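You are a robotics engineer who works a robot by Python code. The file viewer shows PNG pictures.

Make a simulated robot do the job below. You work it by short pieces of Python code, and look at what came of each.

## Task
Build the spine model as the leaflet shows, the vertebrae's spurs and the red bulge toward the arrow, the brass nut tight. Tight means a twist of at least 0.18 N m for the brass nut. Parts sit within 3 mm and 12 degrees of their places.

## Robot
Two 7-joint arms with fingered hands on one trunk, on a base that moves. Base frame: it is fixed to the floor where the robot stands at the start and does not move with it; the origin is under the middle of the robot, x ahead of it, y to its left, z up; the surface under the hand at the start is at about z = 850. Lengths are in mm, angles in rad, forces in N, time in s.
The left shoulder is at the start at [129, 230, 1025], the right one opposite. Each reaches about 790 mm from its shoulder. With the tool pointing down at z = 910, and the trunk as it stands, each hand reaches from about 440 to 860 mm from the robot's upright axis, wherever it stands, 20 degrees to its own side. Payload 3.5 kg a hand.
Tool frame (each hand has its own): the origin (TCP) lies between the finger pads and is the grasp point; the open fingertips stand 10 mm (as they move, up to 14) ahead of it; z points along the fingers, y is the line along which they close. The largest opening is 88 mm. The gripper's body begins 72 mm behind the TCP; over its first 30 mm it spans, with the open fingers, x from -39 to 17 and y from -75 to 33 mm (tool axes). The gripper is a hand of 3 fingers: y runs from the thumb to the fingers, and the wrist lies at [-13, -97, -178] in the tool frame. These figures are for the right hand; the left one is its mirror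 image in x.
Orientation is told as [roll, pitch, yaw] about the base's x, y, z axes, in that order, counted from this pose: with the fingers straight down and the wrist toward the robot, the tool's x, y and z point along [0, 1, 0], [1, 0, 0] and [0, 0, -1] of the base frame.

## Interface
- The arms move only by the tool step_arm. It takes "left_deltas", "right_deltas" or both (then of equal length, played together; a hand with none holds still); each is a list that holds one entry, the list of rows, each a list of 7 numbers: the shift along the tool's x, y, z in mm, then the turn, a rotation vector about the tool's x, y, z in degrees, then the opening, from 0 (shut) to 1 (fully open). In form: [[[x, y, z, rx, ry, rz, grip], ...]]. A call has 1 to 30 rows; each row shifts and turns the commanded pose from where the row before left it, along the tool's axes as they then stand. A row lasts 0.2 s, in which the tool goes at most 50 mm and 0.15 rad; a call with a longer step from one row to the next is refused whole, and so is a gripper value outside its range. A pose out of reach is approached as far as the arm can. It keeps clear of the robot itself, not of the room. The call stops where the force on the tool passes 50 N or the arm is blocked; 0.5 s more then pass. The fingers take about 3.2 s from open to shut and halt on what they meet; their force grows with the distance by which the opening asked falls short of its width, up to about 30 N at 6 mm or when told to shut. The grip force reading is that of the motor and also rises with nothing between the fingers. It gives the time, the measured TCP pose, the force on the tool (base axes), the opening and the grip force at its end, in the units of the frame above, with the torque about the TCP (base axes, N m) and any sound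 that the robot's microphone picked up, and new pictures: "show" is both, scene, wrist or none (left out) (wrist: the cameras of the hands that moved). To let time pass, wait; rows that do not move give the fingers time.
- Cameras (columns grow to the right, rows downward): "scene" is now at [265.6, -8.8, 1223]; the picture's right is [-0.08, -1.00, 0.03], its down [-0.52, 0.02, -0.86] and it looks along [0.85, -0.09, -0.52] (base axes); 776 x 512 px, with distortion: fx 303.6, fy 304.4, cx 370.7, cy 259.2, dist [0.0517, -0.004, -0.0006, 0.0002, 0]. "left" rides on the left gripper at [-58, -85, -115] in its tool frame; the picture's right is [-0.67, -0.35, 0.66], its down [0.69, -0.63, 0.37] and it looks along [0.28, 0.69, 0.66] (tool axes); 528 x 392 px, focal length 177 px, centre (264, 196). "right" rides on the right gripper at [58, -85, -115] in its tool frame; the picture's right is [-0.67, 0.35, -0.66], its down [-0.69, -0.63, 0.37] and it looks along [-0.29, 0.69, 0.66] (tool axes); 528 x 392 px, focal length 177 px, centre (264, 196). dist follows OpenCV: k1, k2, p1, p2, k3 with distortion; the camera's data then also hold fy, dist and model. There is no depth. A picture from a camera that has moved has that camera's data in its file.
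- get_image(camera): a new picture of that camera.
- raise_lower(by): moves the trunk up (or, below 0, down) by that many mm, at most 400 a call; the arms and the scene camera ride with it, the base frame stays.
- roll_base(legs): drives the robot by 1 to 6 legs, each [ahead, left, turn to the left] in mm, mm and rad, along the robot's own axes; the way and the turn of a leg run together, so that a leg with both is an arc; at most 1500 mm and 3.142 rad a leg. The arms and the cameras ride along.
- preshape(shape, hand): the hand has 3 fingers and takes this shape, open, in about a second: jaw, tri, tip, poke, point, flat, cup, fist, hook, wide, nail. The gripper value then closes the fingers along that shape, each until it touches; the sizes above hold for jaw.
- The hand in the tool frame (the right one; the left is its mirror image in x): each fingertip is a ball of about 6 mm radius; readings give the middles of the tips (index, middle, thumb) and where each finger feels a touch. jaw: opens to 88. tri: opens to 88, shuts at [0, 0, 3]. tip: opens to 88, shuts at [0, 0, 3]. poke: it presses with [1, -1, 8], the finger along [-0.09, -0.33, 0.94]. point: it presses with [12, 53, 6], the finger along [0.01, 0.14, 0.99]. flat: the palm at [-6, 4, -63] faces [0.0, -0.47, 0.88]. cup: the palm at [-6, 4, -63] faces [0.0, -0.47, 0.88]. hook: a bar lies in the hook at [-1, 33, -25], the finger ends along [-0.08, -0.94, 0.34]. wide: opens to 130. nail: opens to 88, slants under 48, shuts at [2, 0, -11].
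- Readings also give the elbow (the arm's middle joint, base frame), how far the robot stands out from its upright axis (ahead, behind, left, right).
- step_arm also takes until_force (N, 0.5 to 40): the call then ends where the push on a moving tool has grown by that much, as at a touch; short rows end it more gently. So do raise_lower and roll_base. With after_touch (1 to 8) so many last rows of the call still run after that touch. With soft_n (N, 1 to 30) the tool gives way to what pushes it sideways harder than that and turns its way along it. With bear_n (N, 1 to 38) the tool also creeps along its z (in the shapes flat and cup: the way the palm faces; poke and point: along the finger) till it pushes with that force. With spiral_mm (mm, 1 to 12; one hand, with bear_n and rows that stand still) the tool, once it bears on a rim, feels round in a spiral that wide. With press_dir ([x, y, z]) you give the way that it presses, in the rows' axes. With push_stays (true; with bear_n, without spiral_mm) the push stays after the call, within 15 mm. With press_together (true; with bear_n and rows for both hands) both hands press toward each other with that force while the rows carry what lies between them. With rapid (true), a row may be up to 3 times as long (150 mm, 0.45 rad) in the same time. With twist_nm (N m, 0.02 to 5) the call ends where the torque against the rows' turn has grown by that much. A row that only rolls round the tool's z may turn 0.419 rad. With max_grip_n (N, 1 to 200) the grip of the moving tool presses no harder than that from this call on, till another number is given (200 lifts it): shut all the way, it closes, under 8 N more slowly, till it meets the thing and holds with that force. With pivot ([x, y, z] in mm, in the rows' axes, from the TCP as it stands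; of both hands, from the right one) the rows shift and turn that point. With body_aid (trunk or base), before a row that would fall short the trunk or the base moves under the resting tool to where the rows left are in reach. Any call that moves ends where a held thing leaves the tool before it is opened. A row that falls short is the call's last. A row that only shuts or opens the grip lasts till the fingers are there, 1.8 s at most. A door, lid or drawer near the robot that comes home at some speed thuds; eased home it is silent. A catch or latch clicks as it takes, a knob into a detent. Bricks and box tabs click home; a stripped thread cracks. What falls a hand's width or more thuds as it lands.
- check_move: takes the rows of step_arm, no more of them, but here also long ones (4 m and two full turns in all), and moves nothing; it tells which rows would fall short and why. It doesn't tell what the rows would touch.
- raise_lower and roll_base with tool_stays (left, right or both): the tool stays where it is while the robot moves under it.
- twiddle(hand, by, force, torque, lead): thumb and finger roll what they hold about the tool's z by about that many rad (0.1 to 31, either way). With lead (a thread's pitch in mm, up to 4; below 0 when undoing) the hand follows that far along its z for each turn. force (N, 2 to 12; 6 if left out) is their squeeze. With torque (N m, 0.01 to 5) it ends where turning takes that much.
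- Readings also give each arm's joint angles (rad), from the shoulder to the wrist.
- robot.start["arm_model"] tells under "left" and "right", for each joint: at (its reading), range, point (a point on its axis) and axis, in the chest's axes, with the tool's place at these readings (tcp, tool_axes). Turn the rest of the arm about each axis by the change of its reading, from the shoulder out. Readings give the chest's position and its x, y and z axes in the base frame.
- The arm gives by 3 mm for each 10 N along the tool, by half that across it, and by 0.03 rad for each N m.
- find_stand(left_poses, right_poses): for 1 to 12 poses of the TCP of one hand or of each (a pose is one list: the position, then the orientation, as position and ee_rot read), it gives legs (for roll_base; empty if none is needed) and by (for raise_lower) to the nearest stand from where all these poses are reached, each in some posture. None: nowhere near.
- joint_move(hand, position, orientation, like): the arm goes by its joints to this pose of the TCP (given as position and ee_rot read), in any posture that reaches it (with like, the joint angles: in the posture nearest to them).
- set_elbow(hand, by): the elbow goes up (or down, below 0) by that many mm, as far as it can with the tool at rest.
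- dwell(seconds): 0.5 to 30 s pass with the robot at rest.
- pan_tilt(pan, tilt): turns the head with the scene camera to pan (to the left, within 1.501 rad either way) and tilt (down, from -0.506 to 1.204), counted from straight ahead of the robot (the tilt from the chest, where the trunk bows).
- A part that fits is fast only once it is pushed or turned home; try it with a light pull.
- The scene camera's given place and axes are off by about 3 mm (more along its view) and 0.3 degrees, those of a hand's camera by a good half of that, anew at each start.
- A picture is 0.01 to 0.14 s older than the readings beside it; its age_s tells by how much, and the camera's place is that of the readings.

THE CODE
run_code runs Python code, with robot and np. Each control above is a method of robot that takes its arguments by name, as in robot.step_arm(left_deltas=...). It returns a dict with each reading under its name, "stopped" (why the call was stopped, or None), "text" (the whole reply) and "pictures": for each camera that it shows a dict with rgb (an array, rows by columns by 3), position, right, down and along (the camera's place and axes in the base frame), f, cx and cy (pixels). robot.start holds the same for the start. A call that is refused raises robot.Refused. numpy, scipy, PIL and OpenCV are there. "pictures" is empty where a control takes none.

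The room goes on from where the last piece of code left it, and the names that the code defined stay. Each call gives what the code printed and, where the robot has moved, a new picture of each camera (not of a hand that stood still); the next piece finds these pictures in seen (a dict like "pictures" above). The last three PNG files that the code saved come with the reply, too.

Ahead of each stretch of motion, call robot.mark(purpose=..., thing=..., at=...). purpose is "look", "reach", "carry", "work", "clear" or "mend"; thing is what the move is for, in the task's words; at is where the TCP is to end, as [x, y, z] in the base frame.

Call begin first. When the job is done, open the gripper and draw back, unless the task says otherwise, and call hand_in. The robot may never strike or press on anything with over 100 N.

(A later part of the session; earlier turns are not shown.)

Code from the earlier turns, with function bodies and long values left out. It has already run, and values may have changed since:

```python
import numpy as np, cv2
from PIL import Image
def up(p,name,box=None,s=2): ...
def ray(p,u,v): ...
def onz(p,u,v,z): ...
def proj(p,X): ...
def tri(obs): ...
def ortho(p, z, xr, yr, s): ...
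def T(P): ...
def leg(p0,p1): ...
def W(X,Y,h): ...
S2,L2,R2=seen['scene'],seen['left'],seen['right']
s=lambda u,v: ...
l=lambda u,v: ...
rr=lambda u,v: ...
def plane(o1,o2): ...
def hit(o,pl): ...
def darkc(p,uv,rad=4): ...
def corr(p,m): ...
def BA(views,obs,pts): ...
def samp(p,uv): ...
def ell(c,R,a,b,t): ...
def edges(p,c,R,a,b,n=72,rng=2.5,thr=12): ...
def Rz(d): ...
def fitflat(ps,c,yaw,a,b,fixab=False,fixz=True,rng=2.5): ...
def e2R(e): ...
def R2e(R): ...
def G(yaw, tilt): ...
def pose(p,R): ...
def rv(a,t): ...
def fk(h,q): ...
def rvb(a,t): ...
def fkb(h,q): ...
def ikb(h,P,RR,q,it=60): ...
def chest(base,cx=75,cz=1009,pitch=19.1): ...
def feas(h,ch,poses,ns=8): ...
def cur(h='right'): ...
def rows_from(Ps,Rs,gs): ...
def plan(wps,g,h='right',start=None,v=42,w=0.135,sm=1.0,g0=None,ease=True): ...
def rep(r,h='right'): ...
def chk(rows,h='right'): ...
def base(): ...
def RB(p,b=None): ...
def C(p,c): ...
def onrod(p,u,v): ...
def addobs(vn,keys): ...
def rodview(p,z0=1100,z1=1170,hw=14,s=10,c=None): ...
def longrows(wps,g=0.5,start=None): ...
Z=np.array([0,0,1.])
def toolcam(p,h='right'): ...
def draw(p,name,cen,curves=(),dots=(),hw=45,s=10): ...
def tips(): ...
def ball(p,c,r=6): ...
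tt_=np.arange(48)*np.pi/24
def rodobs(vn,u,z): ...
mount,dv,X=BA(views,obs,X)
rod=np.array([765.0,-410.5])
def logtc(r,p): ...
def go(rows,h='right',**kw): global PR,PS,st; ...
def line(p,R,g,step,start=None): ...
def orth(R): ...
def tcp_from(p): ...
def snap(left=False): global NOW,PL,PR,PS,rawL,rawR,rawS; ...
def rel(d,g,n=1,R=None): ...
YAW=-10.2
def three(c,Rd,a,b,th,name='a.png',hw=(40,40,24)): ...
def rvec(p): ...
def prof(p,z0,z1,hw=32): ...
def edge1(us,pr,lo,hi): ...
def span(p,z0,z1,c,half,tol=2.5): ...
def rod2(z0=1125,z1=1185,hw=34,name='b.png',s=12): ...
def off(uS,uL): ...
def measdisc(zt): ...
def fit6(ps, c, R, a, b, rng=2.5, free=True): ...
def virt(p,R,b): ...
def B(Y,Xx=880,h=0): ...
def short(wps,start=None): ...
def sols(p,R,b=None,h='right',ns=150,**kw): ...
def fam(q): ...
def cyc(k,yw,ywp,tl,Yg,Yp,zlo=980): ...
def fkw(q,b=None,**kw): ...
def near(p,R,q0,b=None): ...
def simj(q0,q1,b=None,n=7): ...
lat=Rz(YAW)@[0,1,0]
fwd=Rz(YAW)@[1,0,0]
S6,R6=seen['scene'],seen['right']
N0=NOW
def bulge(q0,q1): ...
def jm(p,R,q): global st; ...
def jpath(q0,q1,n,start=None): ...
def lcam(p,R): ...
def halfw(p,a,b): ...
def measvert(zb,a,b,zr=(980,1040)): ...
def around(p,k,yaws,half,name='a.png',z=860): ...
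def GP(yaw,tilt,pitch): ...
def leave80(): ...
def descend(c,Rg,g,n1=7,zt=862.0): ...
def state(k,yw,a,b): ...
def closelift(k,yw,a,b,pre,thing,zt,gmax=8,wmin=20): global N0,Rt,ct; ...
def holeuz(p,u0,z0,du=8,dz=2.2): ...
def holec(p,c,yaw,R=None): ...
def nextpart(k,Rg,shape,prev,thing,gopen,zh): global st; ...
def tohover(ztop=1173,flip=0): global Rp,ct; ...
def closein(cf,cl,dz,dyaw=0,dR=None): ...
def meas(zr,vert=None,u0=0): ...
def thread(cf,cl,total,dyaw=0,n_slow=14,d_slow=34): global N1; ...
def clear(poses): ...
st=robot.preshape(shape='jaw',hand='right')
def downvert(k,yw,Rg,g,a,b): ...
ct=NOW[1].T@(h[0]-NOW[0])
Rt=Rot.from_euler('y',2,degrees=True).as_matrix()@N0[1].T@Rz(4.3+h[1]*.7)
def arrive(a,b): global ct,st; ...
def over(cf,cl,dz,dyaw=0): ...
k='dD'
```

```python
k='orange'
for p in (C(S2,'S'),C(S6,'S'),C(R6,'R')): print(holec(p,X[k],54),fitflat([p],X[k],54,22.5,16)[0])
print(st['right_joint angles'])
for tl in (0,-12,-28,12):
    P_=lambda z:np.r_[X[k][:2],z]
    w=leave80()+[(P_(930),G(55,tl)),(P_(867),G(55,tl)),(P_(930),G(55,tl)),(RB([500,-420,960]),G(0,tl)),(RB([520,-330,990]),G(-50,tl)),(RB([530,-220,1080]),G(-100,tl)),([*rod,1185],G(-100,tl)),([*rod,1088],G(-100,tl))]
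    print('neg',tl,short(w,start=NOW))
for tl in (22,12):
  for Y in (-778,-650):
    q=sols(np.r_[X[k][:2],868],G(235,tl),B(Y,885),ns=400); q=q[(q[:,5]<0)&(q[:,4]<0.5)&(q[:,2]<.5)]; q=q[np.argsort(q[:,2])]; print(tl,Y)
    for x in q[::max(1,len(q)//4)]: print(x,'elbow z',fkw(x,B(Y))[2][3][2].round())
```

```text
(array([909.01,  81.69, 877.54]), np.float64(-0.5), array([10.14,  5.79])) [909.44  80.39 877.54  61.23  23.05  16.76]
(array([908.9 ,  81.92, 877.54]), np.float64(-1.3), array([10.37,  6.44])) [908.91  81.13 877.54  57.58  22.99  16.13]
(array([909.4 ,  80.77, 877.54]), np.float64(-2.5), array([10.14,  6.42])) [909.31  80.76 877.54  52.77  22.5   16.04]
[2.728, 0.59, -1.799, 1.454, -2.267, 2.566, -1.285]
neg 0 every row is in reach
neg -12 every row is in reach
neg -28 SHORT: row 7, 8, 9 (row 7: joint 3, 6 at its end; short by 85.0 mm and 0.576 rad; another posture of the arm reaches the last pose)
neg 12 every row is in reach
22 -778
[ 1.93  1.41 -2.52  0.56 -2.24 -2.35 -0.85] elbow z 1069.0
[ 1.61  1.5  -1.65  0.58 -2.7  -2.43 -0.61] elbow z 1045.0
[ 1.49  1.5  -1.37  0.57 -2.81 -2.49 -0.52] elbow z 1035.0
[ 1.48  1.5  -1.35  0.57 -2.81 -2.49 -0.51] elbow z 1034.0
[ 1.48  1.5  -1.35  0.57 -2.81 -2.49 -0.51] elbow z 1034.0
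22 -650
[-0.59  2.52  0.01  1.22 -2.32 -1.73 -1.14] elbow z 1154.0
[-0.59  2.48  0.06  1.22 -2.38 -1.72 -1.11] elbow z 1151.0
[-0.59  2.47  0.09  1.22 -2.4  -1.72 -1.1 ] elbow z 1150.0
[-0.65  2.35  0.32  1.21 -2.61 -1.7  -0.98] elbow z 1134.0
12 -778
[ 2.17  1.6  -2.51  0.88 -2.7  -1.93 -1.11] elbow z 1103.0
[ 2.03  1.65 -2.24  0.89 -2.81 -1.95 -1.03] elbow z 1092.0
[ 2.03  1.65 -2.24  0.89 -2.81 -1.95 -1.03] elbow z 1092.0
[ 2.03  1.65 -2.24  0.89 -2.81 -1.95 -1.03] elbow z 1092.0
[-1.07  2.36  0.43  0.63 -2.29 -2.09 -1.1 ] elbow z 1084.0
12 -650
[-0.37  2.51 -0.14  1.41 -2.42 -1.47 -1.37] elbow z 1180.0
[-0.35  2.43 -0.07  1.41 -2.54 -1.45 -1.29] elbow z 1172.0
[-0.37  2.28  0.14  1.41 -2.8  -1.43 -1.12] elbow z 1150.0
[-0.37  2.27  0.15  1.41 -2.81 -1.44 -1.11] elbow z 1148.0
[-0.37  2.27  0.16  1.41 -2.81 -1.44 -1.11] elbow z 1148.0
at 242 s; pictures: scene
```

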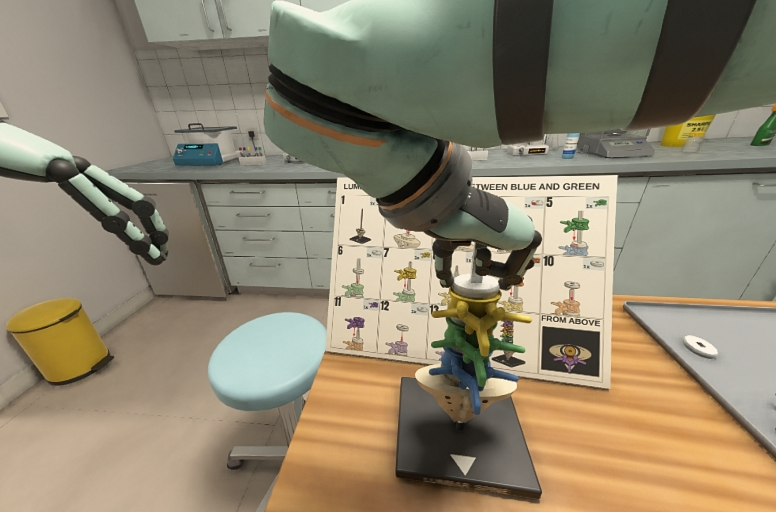

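```python
def orangeway(tl): return [(P_(930),G(53,tl)),(RB([500,-420,960]),G(0,tl)),(RB([520,-330,990]),G(-50,tl)),(RB([530,-220,1080]),G(-100,tl)),(np.r_[rod,1188]+lat*70,G(-100,tl)),(np.r_[rod,1185],G(-100,tl))]
for tl in (16,20,24):
    print('neg',tl,short(leave80()+[(P_(930),G(53,tl)),(P_(867),G(53,tl))]+orangeway(tl)+[([*rod,1088],G(-100,tl))],start=NOW))
tl=16; q=near(P_(930),G(53,tl),np.array([2.4,1.5,-2.1,1.9,-2.5,2.2,-1.0])); print(q)
plan(orangeway(tl)[1:]+[([*rod,1088],G(-100,tl))],0,start=orangeway(tl)[0]); c_,Rc0=chest(base())
for i,(p,R) in enumerate(zip(plan.P,plan.R)):
    qq,e=ikb('right',((p-c_)@Rc0)[None],(Rc0.T@R)[None],q[None]); q=qq[0]
    if i%2==0: print(i,q,e,'elbow',T(fkw(q)[2][3]).round(),fkw(q)[2][3][2].round())
for tl in (0,12,20): print(tl,fam(sols([*rod,1185],G(-100,tl))))
```

```text
neg 16 every row is in reach
neg 20 every row is in reach
neg 24 every row is in reach
[ 2.48  1.88 -2.14  1.84 -2.75  2.28 -1.54]
0 [ 2.48  1.88 -2.14  1.84 -2.75  2.28 -1.54] [0.] elbow [ 688. -268.] 1109.0
2 [ 2.47  1.74 -2.14  1.79 -2.73  2.46 -1.42] [0.] elbow [ 655. -283.] 1128.0
4 [ 2.45  1.58 -2.14  1.68 -2.66  2.66 -1.29] [0.] elbow [ 616. -309.] 1146.0
6 [ 2.45  1.43 -2.16  1.55 -2.55  2.81 -1.15] [0.] elbow [ 584. -337.] 1159.0
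8 [ 2.48  1.28 -2.26  1.41 -2.29  2.81 -0.93] [0.] elbow [ 560. -368.] 1174.0
10 [ 2.5   1.18 -2.35  1.27 -2.05  2.81 -0.74] [0.] elbow [ 544. -393.] 1182.0
12 [ 2.49  1.11 -2.39  1.16 -1.84  2.81 -0.52] [0.] elbow [ 534. -409.] 1183.0
14 [ 2.45  1.12 -2.28  1.09 -1.71  2.81 -0.21] [0.] elbow [ 529. -407.] 1175.0
16 [ 2.38  1.17 -2.05  1.08 -1.57  2.7   0.26] [0.] elbow [ 531. -396.] 1166.0
18 [ 2.35  1.21 -1.86  1.1  -1.37  2.47  0.82] [0.] elbow [ 535. -387.] 1162.0
20 [ 2.37  1.24 -1.75  1.16 -1.19  2.21  1.32] [0.] elbow [ 543. -382.] 1168.0
22 [ 2.44  1.15 -1.7   1.1  -1.14  2.15  1.55] [0.] elbow [ 538. -407.] 1186.0
24 [ 2.52  0.96 -1.69  0.88 -1.15  2.25  1.57] [0.] elbow [ 525. -464.] 1209.0
26 [ 2.52  0.82 -1.65  0.82 -1.1   2.17  1.69] [0.] elbow [ 515. -503.] 1211.0
28 [ 2.42  0.9  -1.6   1.1  -1.01  1.86  1.88] [0.] elbow [ 505. -477.] 1189.0
0  [j6+1 j5 0.3..0.3 j7 0.3..0.3 j3 2.3..2.3] [j6+1 j5 -2.3..-0.6 j7 1.7..1.9 j3 -2.1..-0.5] [j6-1 j5 2.8..2.8 j7 0.4..0.8 j3 -0.7..-0.3] [j6-1 j5 -2.8..-0.3 j7 -0.4..-0.3 j3 -2.2..2.3]
12  [j6+1 j5 -2.4..-0.5 j7 1.4..1.8 j3 -2.4..-0.5] [j6-1 j5 -2.8..-2.3 j7 -0.2..0.1 j3 -2.2..-1.6]
20  [j6+1 j5 -2.4..-0.7 j7 1.4..1.6 j3 -2.3..-0.7] [j6-1 j5 -2.8..-2.1 j7 0.1..0.4 j3 -2.2..-1.2]
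at 242 s; pictures: scene
```

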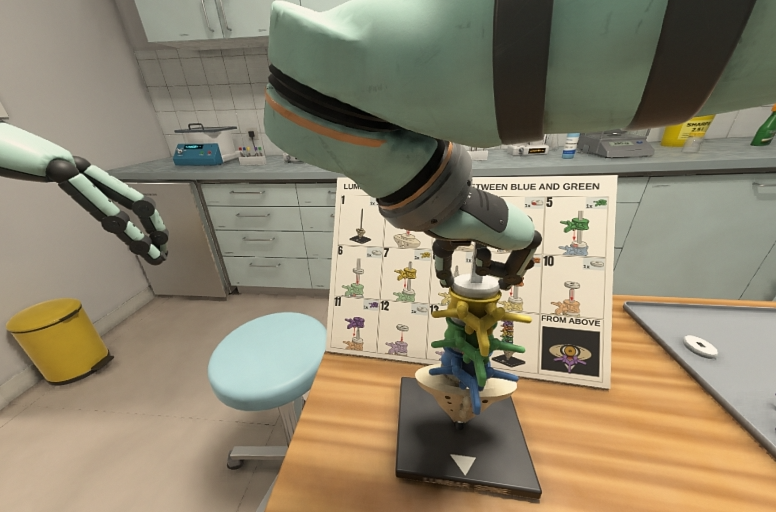

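```python
Rg=G(53,20)
if nextpart(k,Rg,'jaw',"the white disc over yellow","the orange vertebra",.7,918):
    h=holec(PR,X[k],53); print(NOW[0],R2e(NOW[1]),h,fitflat([PR],h[0],53,22.5,16),'dE',holec(PR,X['dE'],-3))
    draw(PR,'a.png',h[0],[ell(h[0],Rz(53+h[1]),22.3,16,tt_)],[h[0]],hw=60,s=7)
```

```text
every row is in reach
time_s: 243.4 | right_position: [768.1, -410.6, 1073.6] | right_ee_rot: [0.402, -0.001, 1.351] | right_ft_force: [-0.2, 0.3, 0.7] | right_mean force: [0.21, 0.04, 0.04] | right_ft_torque: [-0.01, -0.02, -0.03] | right_grip_width: 59.0 | right_grip_force: 0.1 | right_fingertips: [[-0.7, 37.4, 2.8], [-8.7, -3.0, -40.9], [-0.6, -37.4, 1.8]]
time_s: 247.7 | right_position: [910.0, 82.4, 915.7] | right_ee_rot: [0.352, -0.004, 0.924] | right_ft_force: [0.7, -0.4, 0.9] | right_ft_torque: [-0.01, 0.0, -0.01] | right_grip_width: 81.3 | right_grip_force: 0.0 | right_fingertips: [[-0.2, 47.4, 2.2], [-8.7, -3.0, -40.9], [0.8, -50.0, 2.0]]
[2.78, 1.89, -2.485, 1.901, -2.756, 2.185, -1.375]
[908.91  83.5  916.71] [ 0.35 -0.    0.92] (array([909.46,  81.96, 877.54]), np.float64(-0.4), array([10.08,  6.16])) (array([909.37,  82.44, 877.54,  50.38,  22.  ,  16.21]), 49, np.float64(0.1631955758204639)) dE (array([934.94, 191.66, 860.54]), np.float64(-6.5), array([9.48, 5.17]))
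at 251 s; pictures: scene, right, a.png
```

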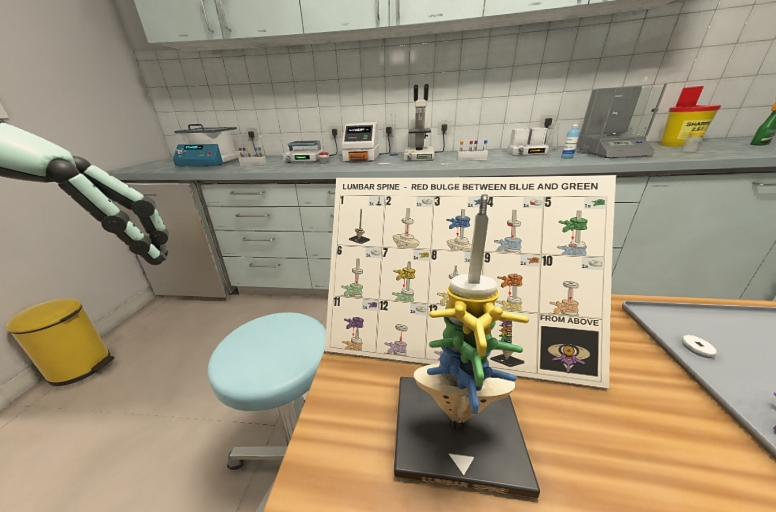

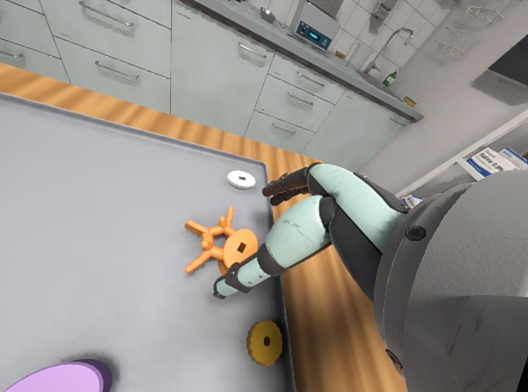

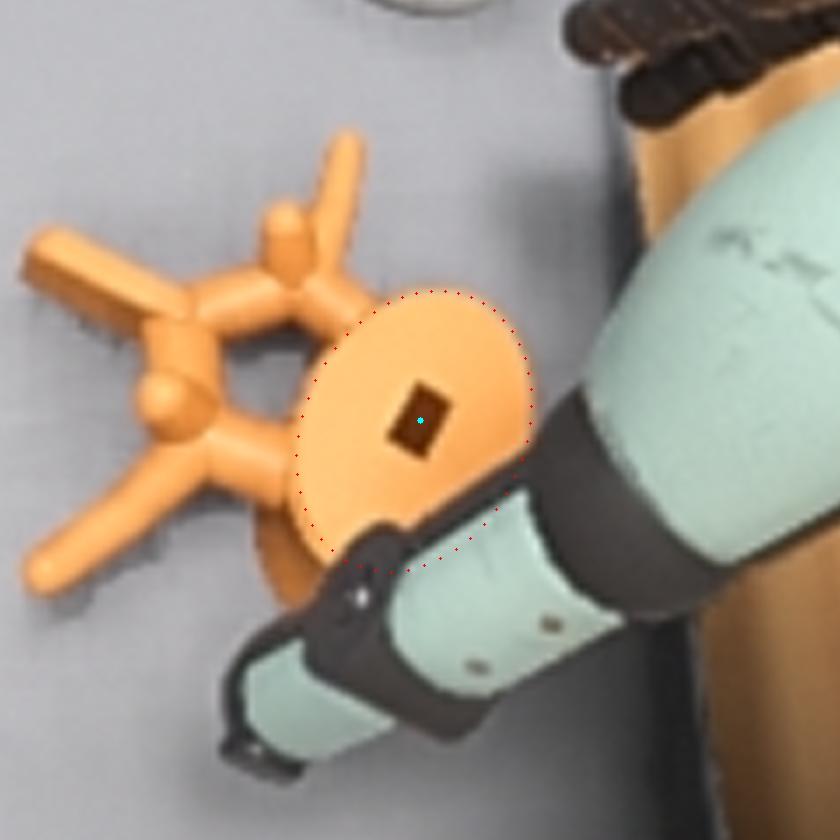

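```python
Rg=G(52.4,20); h=downvert(k,52.4,Rg,.70,22.3,16)
```

```text
time_s: 255.9 | right_position: [909.3, 80.1, 870.0] | right_ee_rot: [0.347, 0.002, 0.919] | right_ft_force: [0.4, -0.3, 0.9] | right_ft_torque: [-0.01, 0.0, 0.01] | right_grip_width: 60.9 | right_grip_force: 0.0 | right_fingertips: [[5.8, 36.9, 3.1], [-9.8, 37.4, 3.5], [0.8, -38.6, 1.6]]
[910.21  79.61 870.53] [0.35 0.   0.92] (array([910.7 ,  81.87, 877.54]), np.float64(0.7), array([10.16,  6.2 ])) to hole [0.49 2.26 7.  ]
at 256 s; pictures: scene, right, a.png
```

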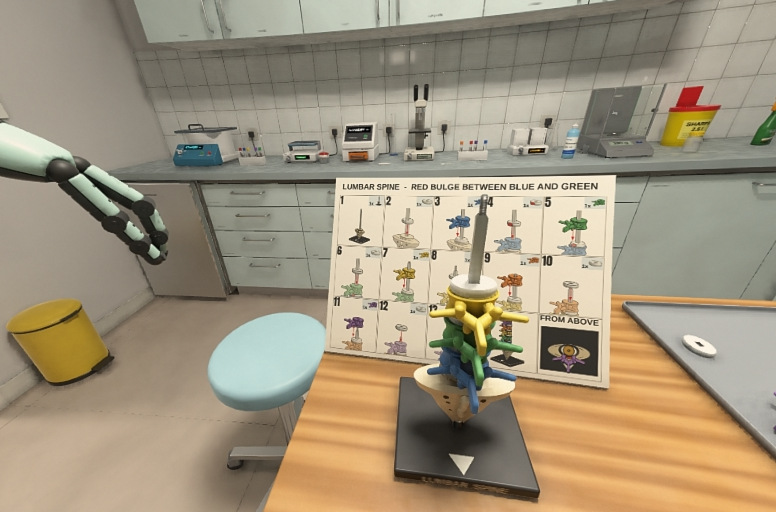

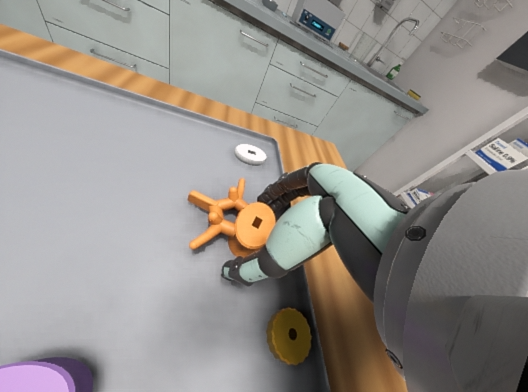

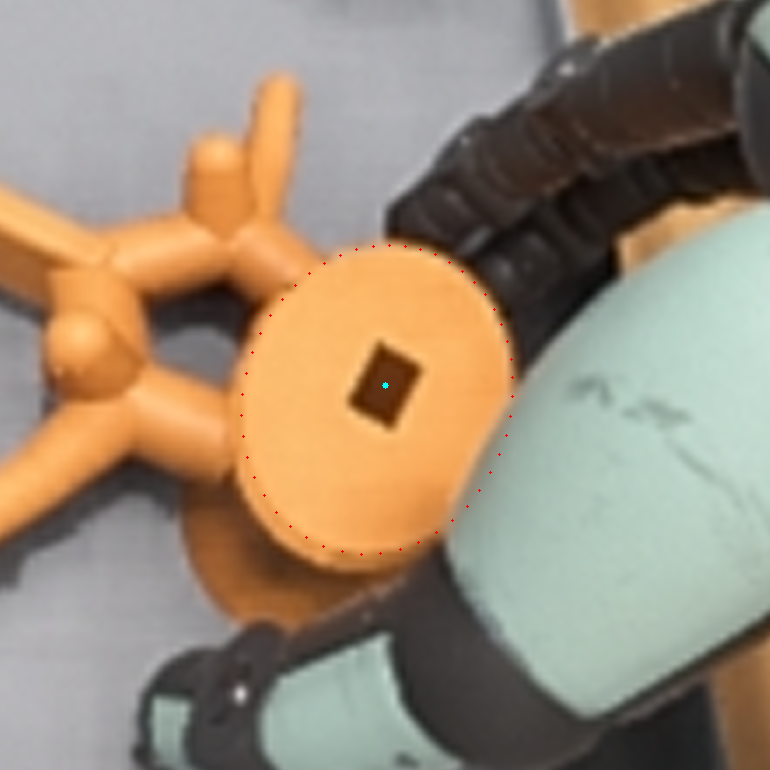

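```python
Pbefore,Nbefore=PR,NOW
closelift(k,52.7,22.3,16,rel([.7,2.0,-1.2],0,1)+[[0,0,0,0,0,0,0.]]*2,"the orange vertebra",1086,gmax=9,wmin=30)
c=NOW[0]+NOW[1]@ct; h=holec(PR,c,0,NOW[1]@Rt); ct=NOW[1].T@(h[0]-NOW[0]); Rt=N0[1].T@Rz(52.7+h[1]*.7)
Rp=Rz(YAW-90)@Rt.T; pp=np.r_[rod,1198]-Rp@ct; print(R2e(Rp),st['right_joint angles'])
w=orangeway(20)[:4]+[(pp+lat*110,Rp),(pp+lat*25,Rp)]
rw=plan(w,0,start=NOW,sm=.8,v=40,w=.14); print(len(rw),clear(list(zip(plan.P,plan.R)))); print(((plan.P-pp)@np.array([fwd,lat,Z]).T)[-8:]); chk(rw[:30])
```

```text
time_s: 257.6 | right_position: [910.4, 80.9, 869.1] | right_ee_rot: [0.347, 0.002, 0.919] | right_ft_force: [0.2, -0.2, -0.2] | right_mean force: [0.05, 0.11, -0.15] | right_ft_torque: [0.0, -0.01, -0.01] | right_grip_width: 39.1 | right_grip_force: 6.2 | right_fingertips: [[5.1, 26.2, 2.8], [-9.0, 25.4, 2.7], [-0.7, -26.8, 2.4]] | right_touch: [[3.8, 22.4, 3.2], [-6.5, 21.8, 4.1], [-1.3, -22.1, 2.2]]
[909.46  81.08 869.33] (array([910.29,  82.43, 877.54]), np.float64(1.7), array([10.09,  6.24])) [ 2.94  1.58 -7.66]
time_s: 258.8 | right_position: [910.7, 79.8, 889.3] | right_ee_rot: [0.347, 0.002, 0.919] | right_ft_force: [-0.9, 0.8, 0.4] | right_ft_torque: [0.01, -0.04, 0.02] | right_grip_width: 39.9 | right_grip_force: 6.7 | right_fingertips: [[6.0, 25.5, 2.9], [-9.0, 25.4, 2.7], [-0.4, -27.1, 2.1]] | right_touch: [[4.2, 22.3, 2.3], [-6.5, 20.5, 3.9], [-0.6, -23.0, 2.7]]
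[910.46  79.5  888.13] (array([911.02,  80.37, 896.33]), np.float64(2.2), array([10.15,  6.19])) [ 2.87  1.01 -7.69]
[ 0.35  0.   -1.78] [2.426, 1.888, -2.199, 1.936, -2.712, 2.112, -1.271]
27 [207. 194. 155. 144. 199. 122.]
[[   2.65  190.19 -124.71]
 [   1.44  172.52 -105.73]
 [   0.75  154.07  -78.16]
 [   0.4   134.79  -45.75]
 [   0.15  112.33  -17.57]
 [   0.03   81.69   -3.23]
 [   0.     44.41   -0.21]
 [  -0.     25.     -0.  ]]
every row is in reach
right fingertips at the last pose, as now bent (base frame): [[770.0, -410.0, 1187.0], [757.0, -407.0, 1182.0], [776.0, -358.0, 1186.0]]
at 259 s; pictures: scene, right, a.png
```

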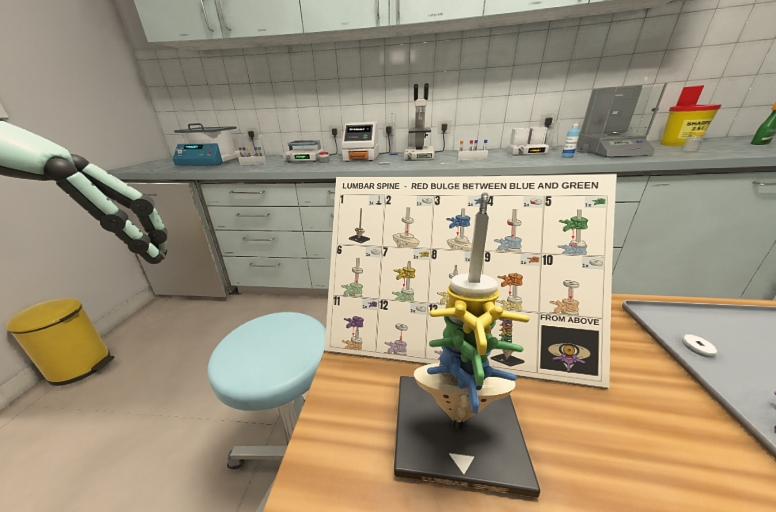

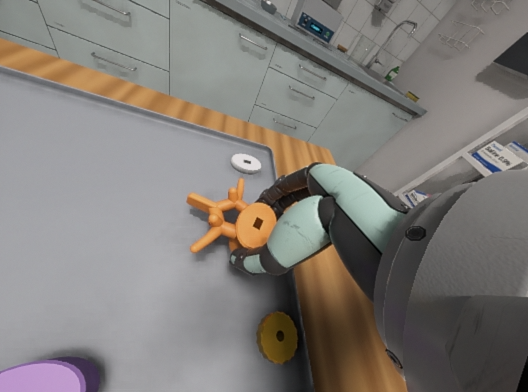

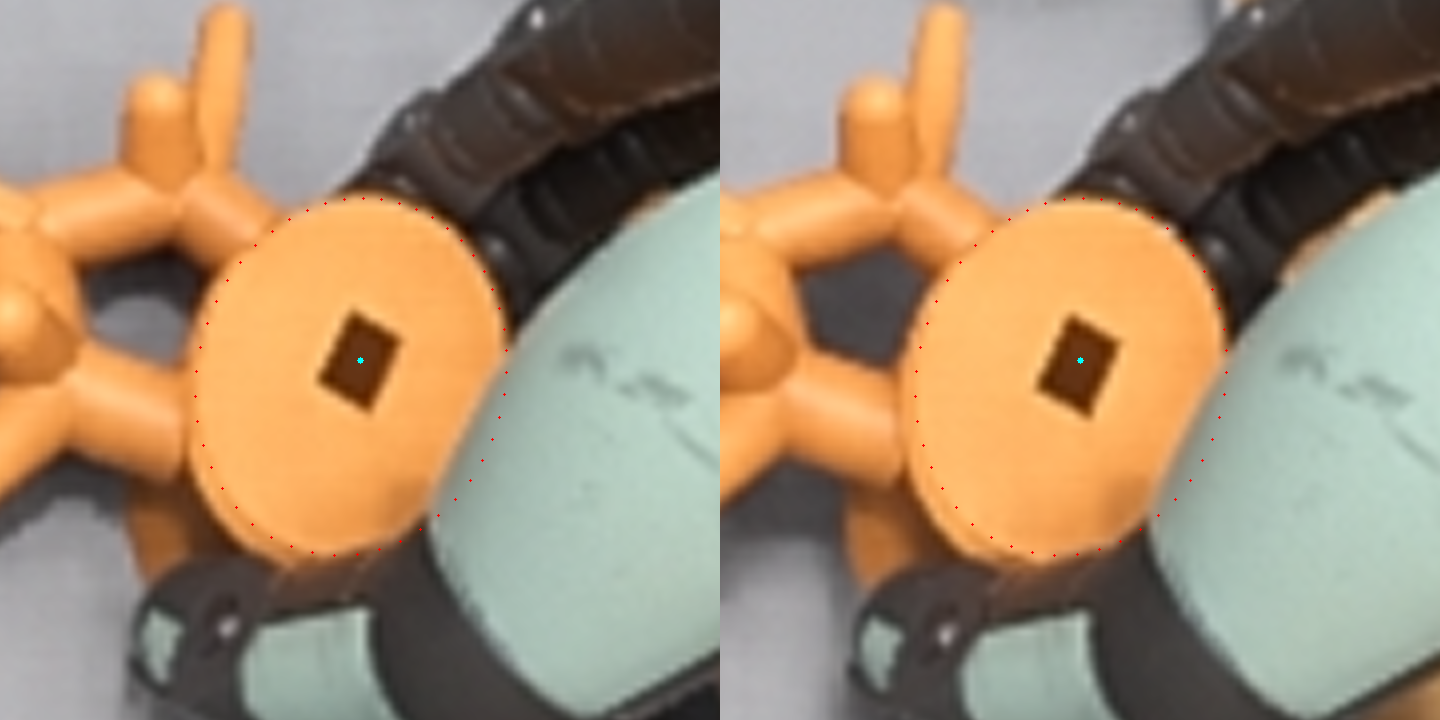

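```python
go(rw); snap(True); print(NOW[0],pp+lat*25,R2e(NOW[1]),st['right_joint angles'],st['right_elbow'])
c=NOW[0]+NOW[1]@ct; h=holec(PR,c,YAW+90); print(h,NOW[1].T@(h[0]-NOW[0]),ct); ct=NOW[1].T@(h[0]-NOW[0]); three(h[0],NOW[1]@Rt,22.8,16.3,25.5,hw=(48,48,30))
d=h[0]-np.r_[rod,0]; rR=span(PR,1095,1125,0,3.2,3); print('R',rR,rvec(PR),'fwd',d@fwd,'lat',d@lat,'rod S',span(PS,1124,1131,0,5.2,2.2))
```

```text
time_s: 264.8 | right_position: [767.5, -385.2, 1188.8] | right_ee_rot: [0.353, 0.003, -1.78] | right_ft_force: [-0.6, -0.1, -0.5] | right_ft_torque: [-0.02, -0.02, 0.02] | right_grip_width: 38.5 | right_grip_force: 6.7 | right_fingertips: [[6.0, 25.5, 2.9], [-9.0, 25.4, 2.7], [0.0, -26.8, 1.9]] | right_touch: [[4.3, 21.4, 4.1], [-7.4, 21.0, 4.5], [-0.9, -23.1, 2.3]]
[ 767.86 -385.97 1188.34] [ 769.56 -384.88 1189.79] [ 0.35  0.01 -1.78] [2.595, 0.73, -1.866, 0.635, -1.018, 2.353, 1.555] [976.4, -233.5, 1222.7]
(array([ 767.57, -386.73, 1196.54]), np.float64(0.0), array([10.08,  6.24])) [ 2.72  0.76 -7.74] [ 2.87  1.01 -7.69]
R (np.float64(-0.45), np.float64(4.9)) [-0.95  0.3   0.  ] fwd -1.6837494210093074 lat 23.84525968622666 rod S (np.float64(0.6), np.float64(10.2))
at 265 s; pictures: scene, right, a.png
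```

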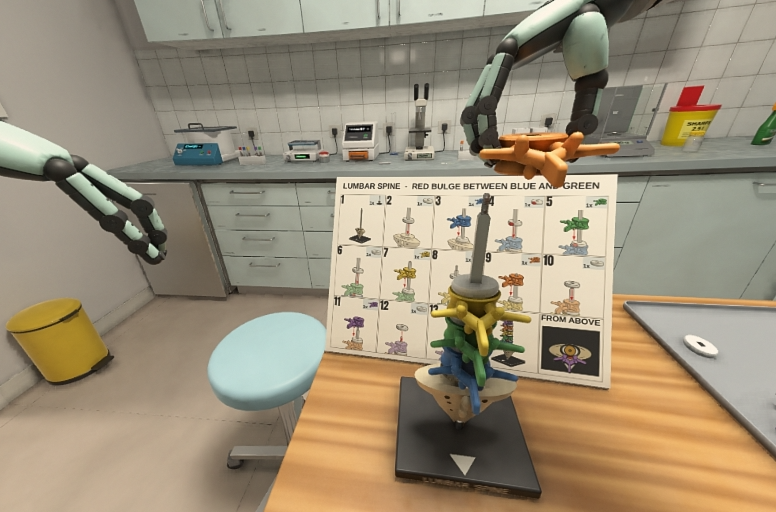

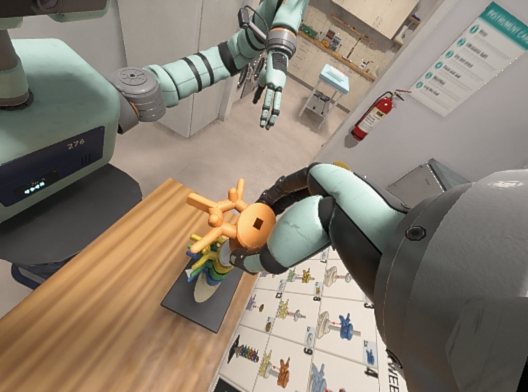

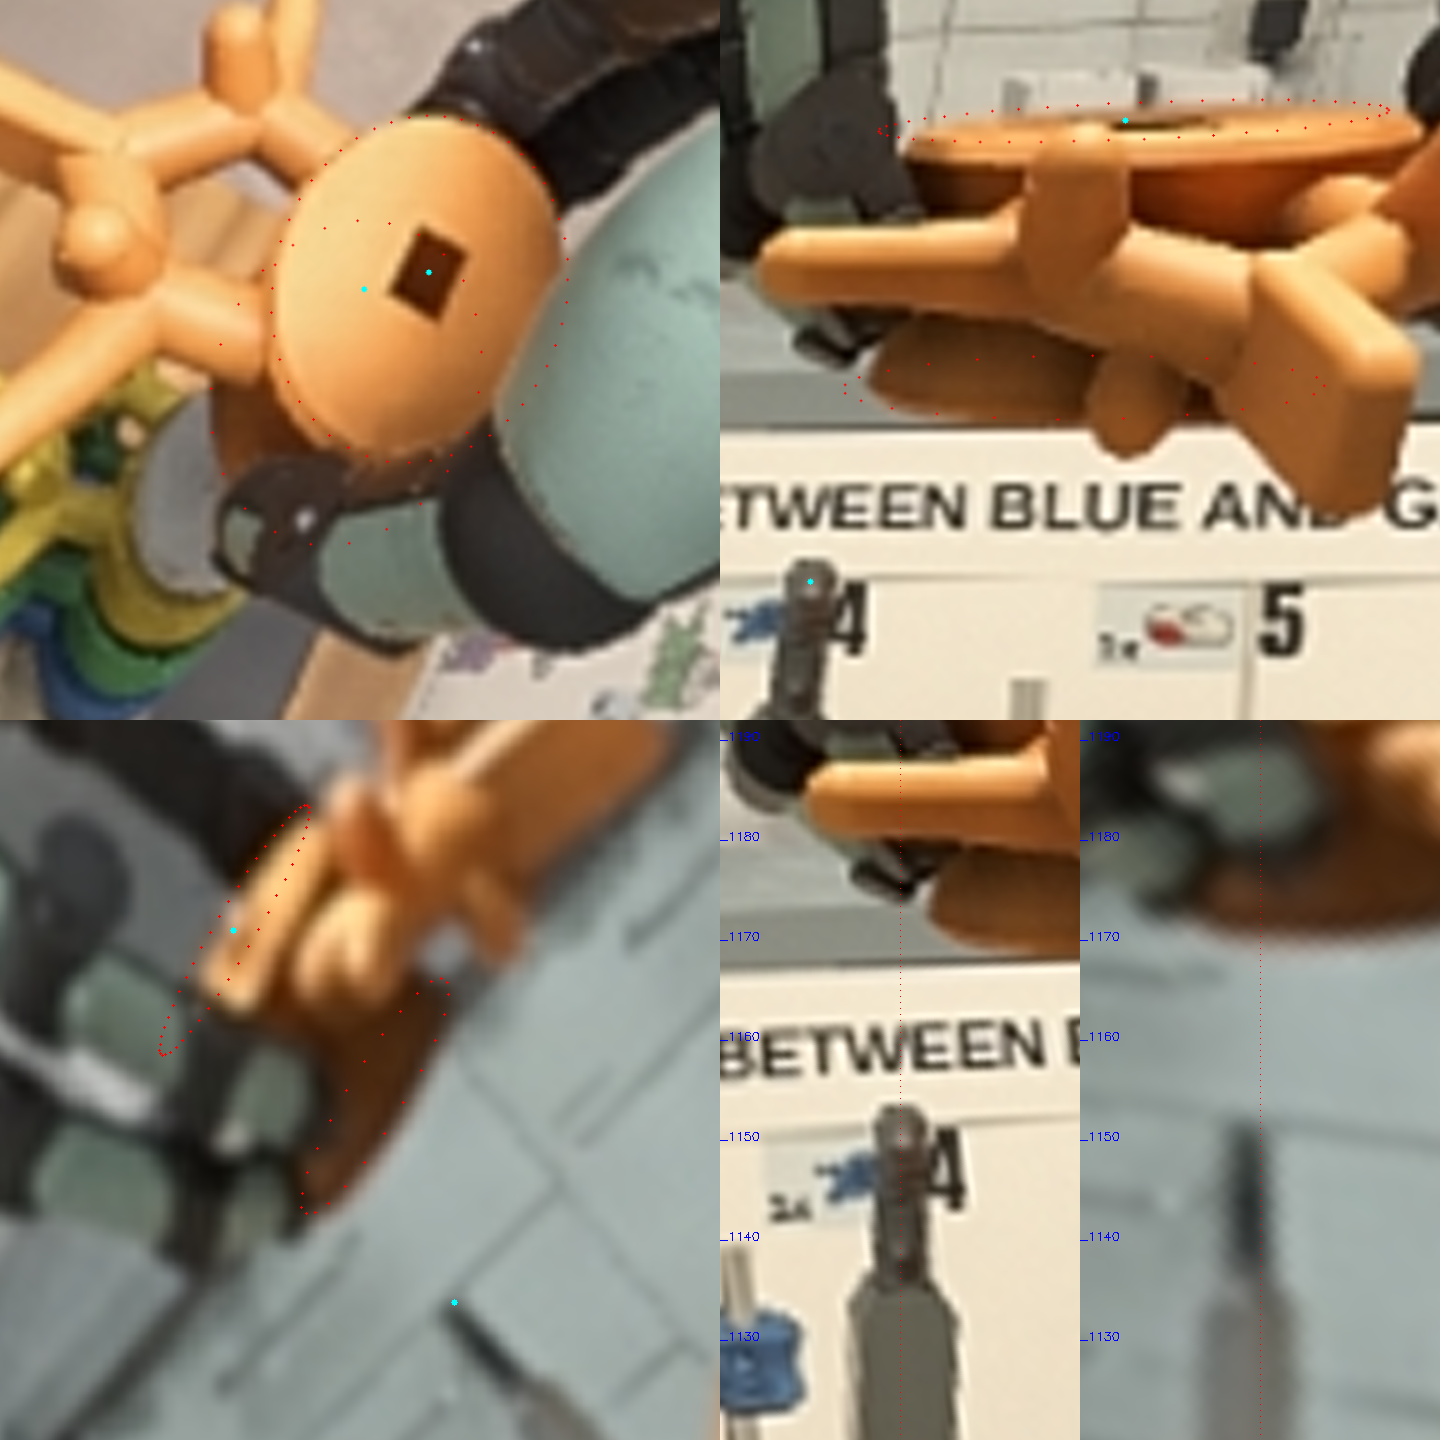

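```python
over(1.2,-26.3,12.5); o=meas((1075,1085),(22.8,16.3),.5); rod2(1130,1190); Image.fromarray(rodview(PR,1000,1200,40,5)).save('c.png'); print(rvec(PR),halfw(PR,21.2,15.4))
```

```text
time_s: 267.0 | right_position: [767.0, -410.5, 1175.9] | right_ee_rot: [0.353, 0.003, -1.78] | right_ft_force: [-0.1, -0.9, -0.6] | right_ft_torque: [0.02, -0.03, -0.01] | right_grip_width: 38.5 | right_grip_force: 6.1 | right_fingertips: [[6.0, 25.5, 2.9], [-9.0, 25.4, 2.7], [0.0, -26.8, 1.9]] | right_touch: [[3.9, 22.8, 2.4], [-7.0, 20.1, 4.4], [-0.6, -22.9, 2.7]]
rim S [ 1.55 45.7 ]
S [ 0.5 10.8] [   1.92 1184.  ] L [-1.1  5.4] [-1.15  9.9 ] [-0.58  0.  ] R rod [0.2 6. ] 
 fwd,lat from S+L -0.35 1.73 | R -0.56 | abs 0.29 -0.41 ztop 1185.3 yaw err -0.3
[-0.93  0.36  0.  ] 15.646289605131798
at 267 s; pictures: scene, right, b.png, c.png
```

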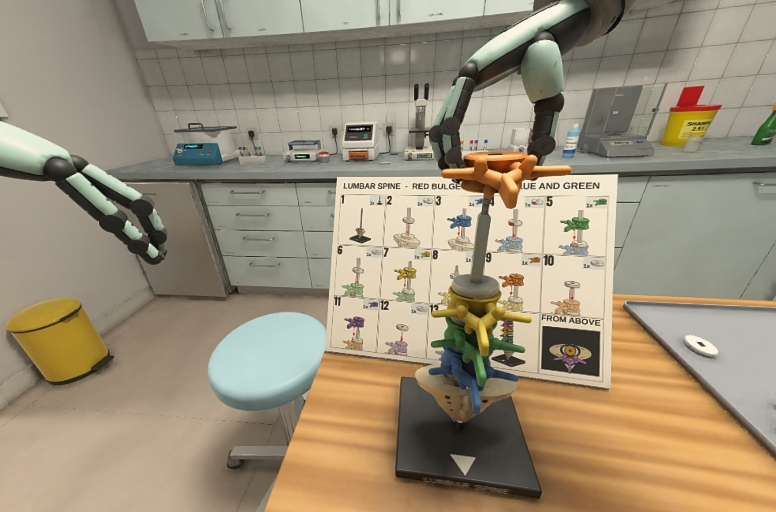

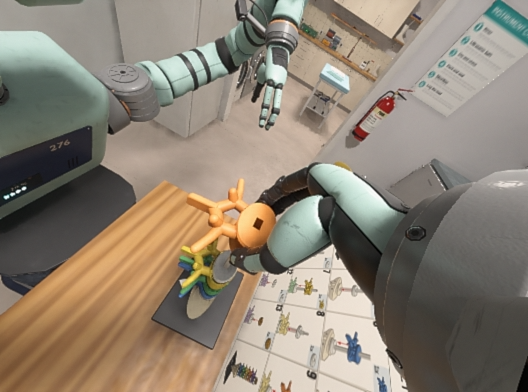

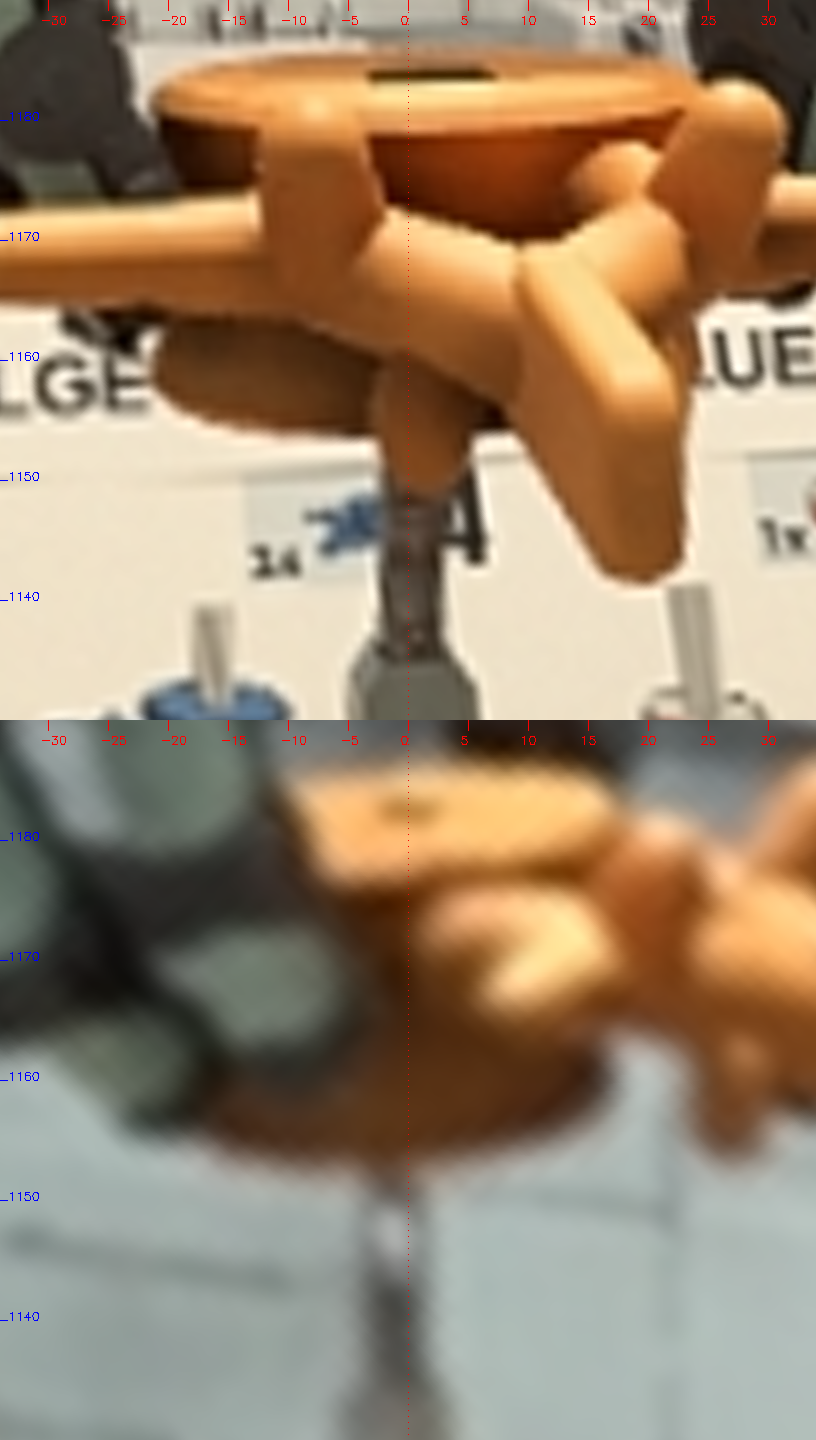

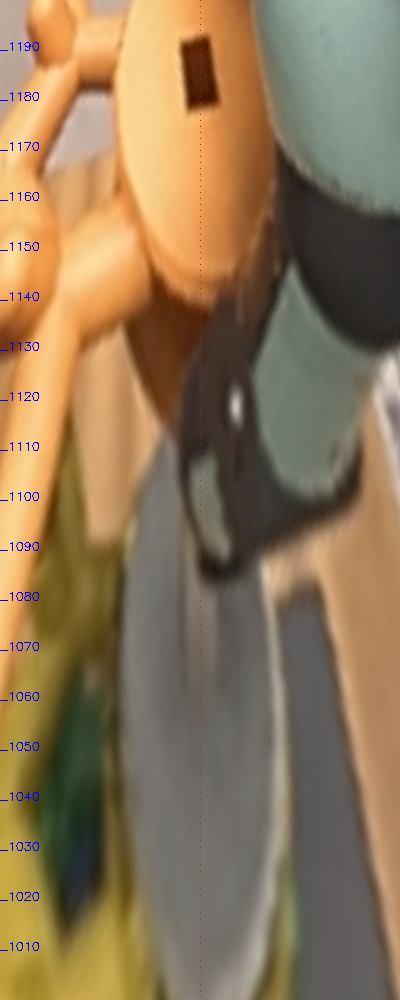

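```python
thread(-.1,-1.5,1184-1095)
```

```text
time_s: 273.7 | right_position: [765.8, -411.1, 1087.9] | right_ee_rot: [0.353, 0.003, -1.78] | right_ft_force: [0.1, 0.7, 0.5] | right_ft_torque: [0.03, -0.01, 0.05] | right_grip_width: 39.3 | right_grip_force: 6.5 | right_fingertips: [[6.0, 25.5, 2.9], [-9.0, 25.4, 2.7], [-0.1, -27.5, 1.4]] | right_touch: [[4.3, 22.3, 3.3], [-7.6, 21.6, 4.2], [-1.4, -21.4, 2.5]]
[ 765.98 -412.37 1088.15] [  0.45  -2.19 -88.96]
at 274 s; pictures: scene, right, b.png
```

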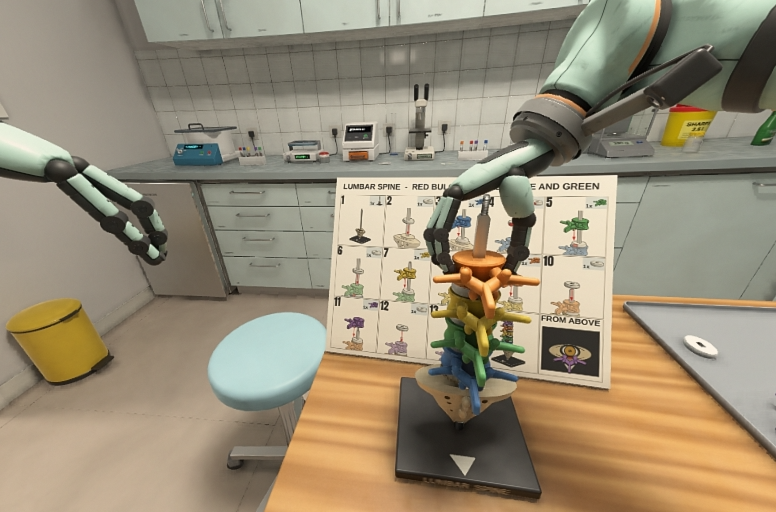

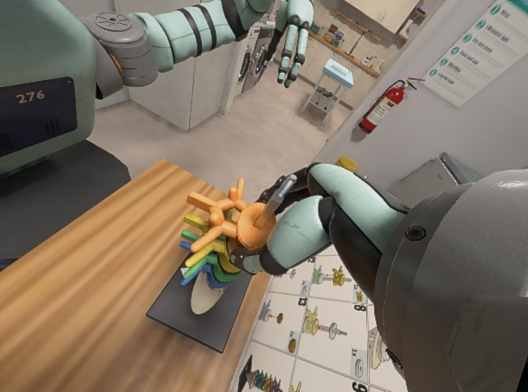

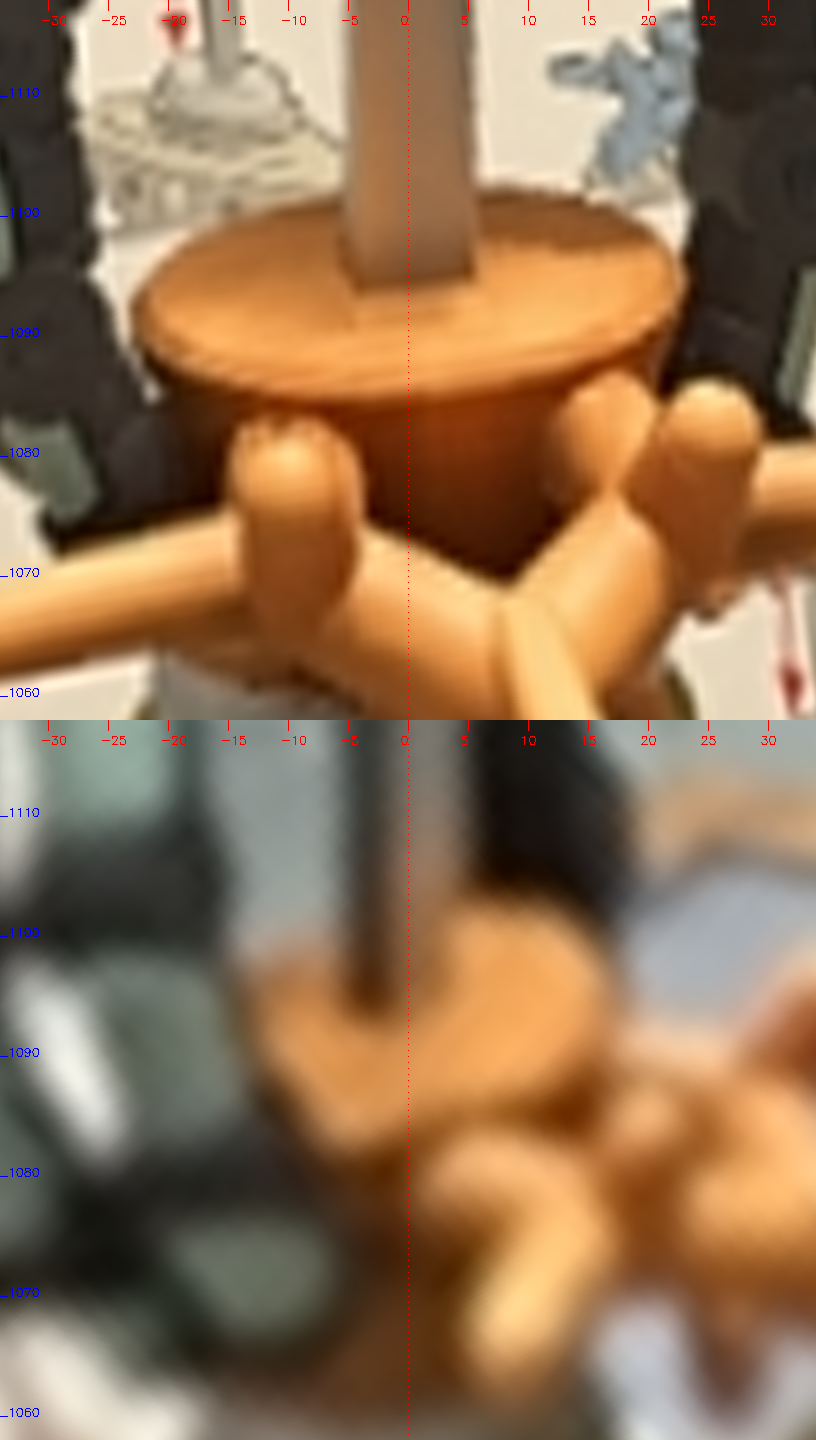

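```python
def leaveup(): return [(np.r_[NOW[0][:2],1180],NOW[1]),(np.r_[NOW[0][:2],1184]+lat*110,NOW[1])]
print(st['right_joint angles'])
for k_ in ('dB','dE','purple'):
    for yw,ywp in ((172,260),(352,260),(352,440)):
        for tl in (12,20):
            Pk=lambda z:np.r_[X[k_][:2],z]; mid=(RB([530,-300,1020]),G((yw+260)/2,tl))
            w=leaveup()+[mid,(Pk(930),G(yw,tl)),(Pk(862),G(yw,tl)),(Pk(930),G(yw,tl)),(mid[0],G((yw+ywp)/2,tl)),(np.r_[rod,1185]+lat*70,G(ywp,tl)),([*rod,1180],G(ywp,tl)),([*rod,1108],G(ywp,tl))]
            print(k_,yw,ywp,tl,short(w,start=NOW)[:100])
```

```text
[2.503, 0.874, -1.838, 1.126, -0.773, 1.772, 1.864]
dB 172 260 12 every row is in reach
dB 172 260 20 every row is in reach
dB 352 260 12 SHORT: row 4, 5, 6, 7 (row 4: joint 3, 6 at its end; short by 218.0 mm and 0.716 rad; another postur
dB 352 260 20 SHORT: row 3, 4, 5, 6, 7, 8 (row 3: joint 6 at its end; short by 110.0 mm and 0.436 rad; another pos
dB 352 440 12 SHORT: row 4, 5, 6, 7 (row 4: joint 3, 6 at its end; short by 218.0 mm and 0.716 rad; another postur
dB 352 440 20 SHORT: row 3, 4, 5, 6, 7, 8, 9, 10 (row 3: joint 6 at its end; short by 110.0 mm and 0.436 rad; anot
dE 172 260 12 every row is in reach
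dE 172 260 20 every row is in reach
dE 352 260 12 SHORT: row 4, 7 (row 4: joint 3, 6 at its end; short by 277.0 mm and 0.576 rad; another posture of t
dE 352 260 20 SHORT: row 3, 4, 5, 7, 8, 9 (row 3: joint 6 at its end; short by 110.0 mm and 0.436 rad; another pos
dE 352 440 12 SHORT: row 4 (row 4: joint 3, 6 at its end; short by 277.0 mm and 0.576 rad; another posture of the 
dE 352 440 20 SHORT: row 3, 4, 5 (row 3: joint 6 at its end; short by 110.0 mm and 0.436 rad; another posture of t
purple 172 260 12 every row is in reach
purple 172 260 20 every row is in reach
purple 352 260 12 SHORT: row 4, 7 (row 4: joint 3, 6 at its end; short by 142.0 mm and 0.593 rad; another posture of t
purple 352 260 20 SHORT: row 3, 4, 5, 6, 7, 8 (row 3: joint 6 at its end; short by 110.0 mm and 0.436 rad; another pos
purple 352 440 12 SHORT: row 4 (row 4: joint 3, 6 at its end; short by 142.0 mm and 0.593 rad; another posture of the 
purple 352 440 20 SHORT: row 3, 4, 5, 6, 7 (row 3: joint 6 at its end; short by 110.0 mm and 0.436 rad; another postur
at 274 s; pictures: scene
```

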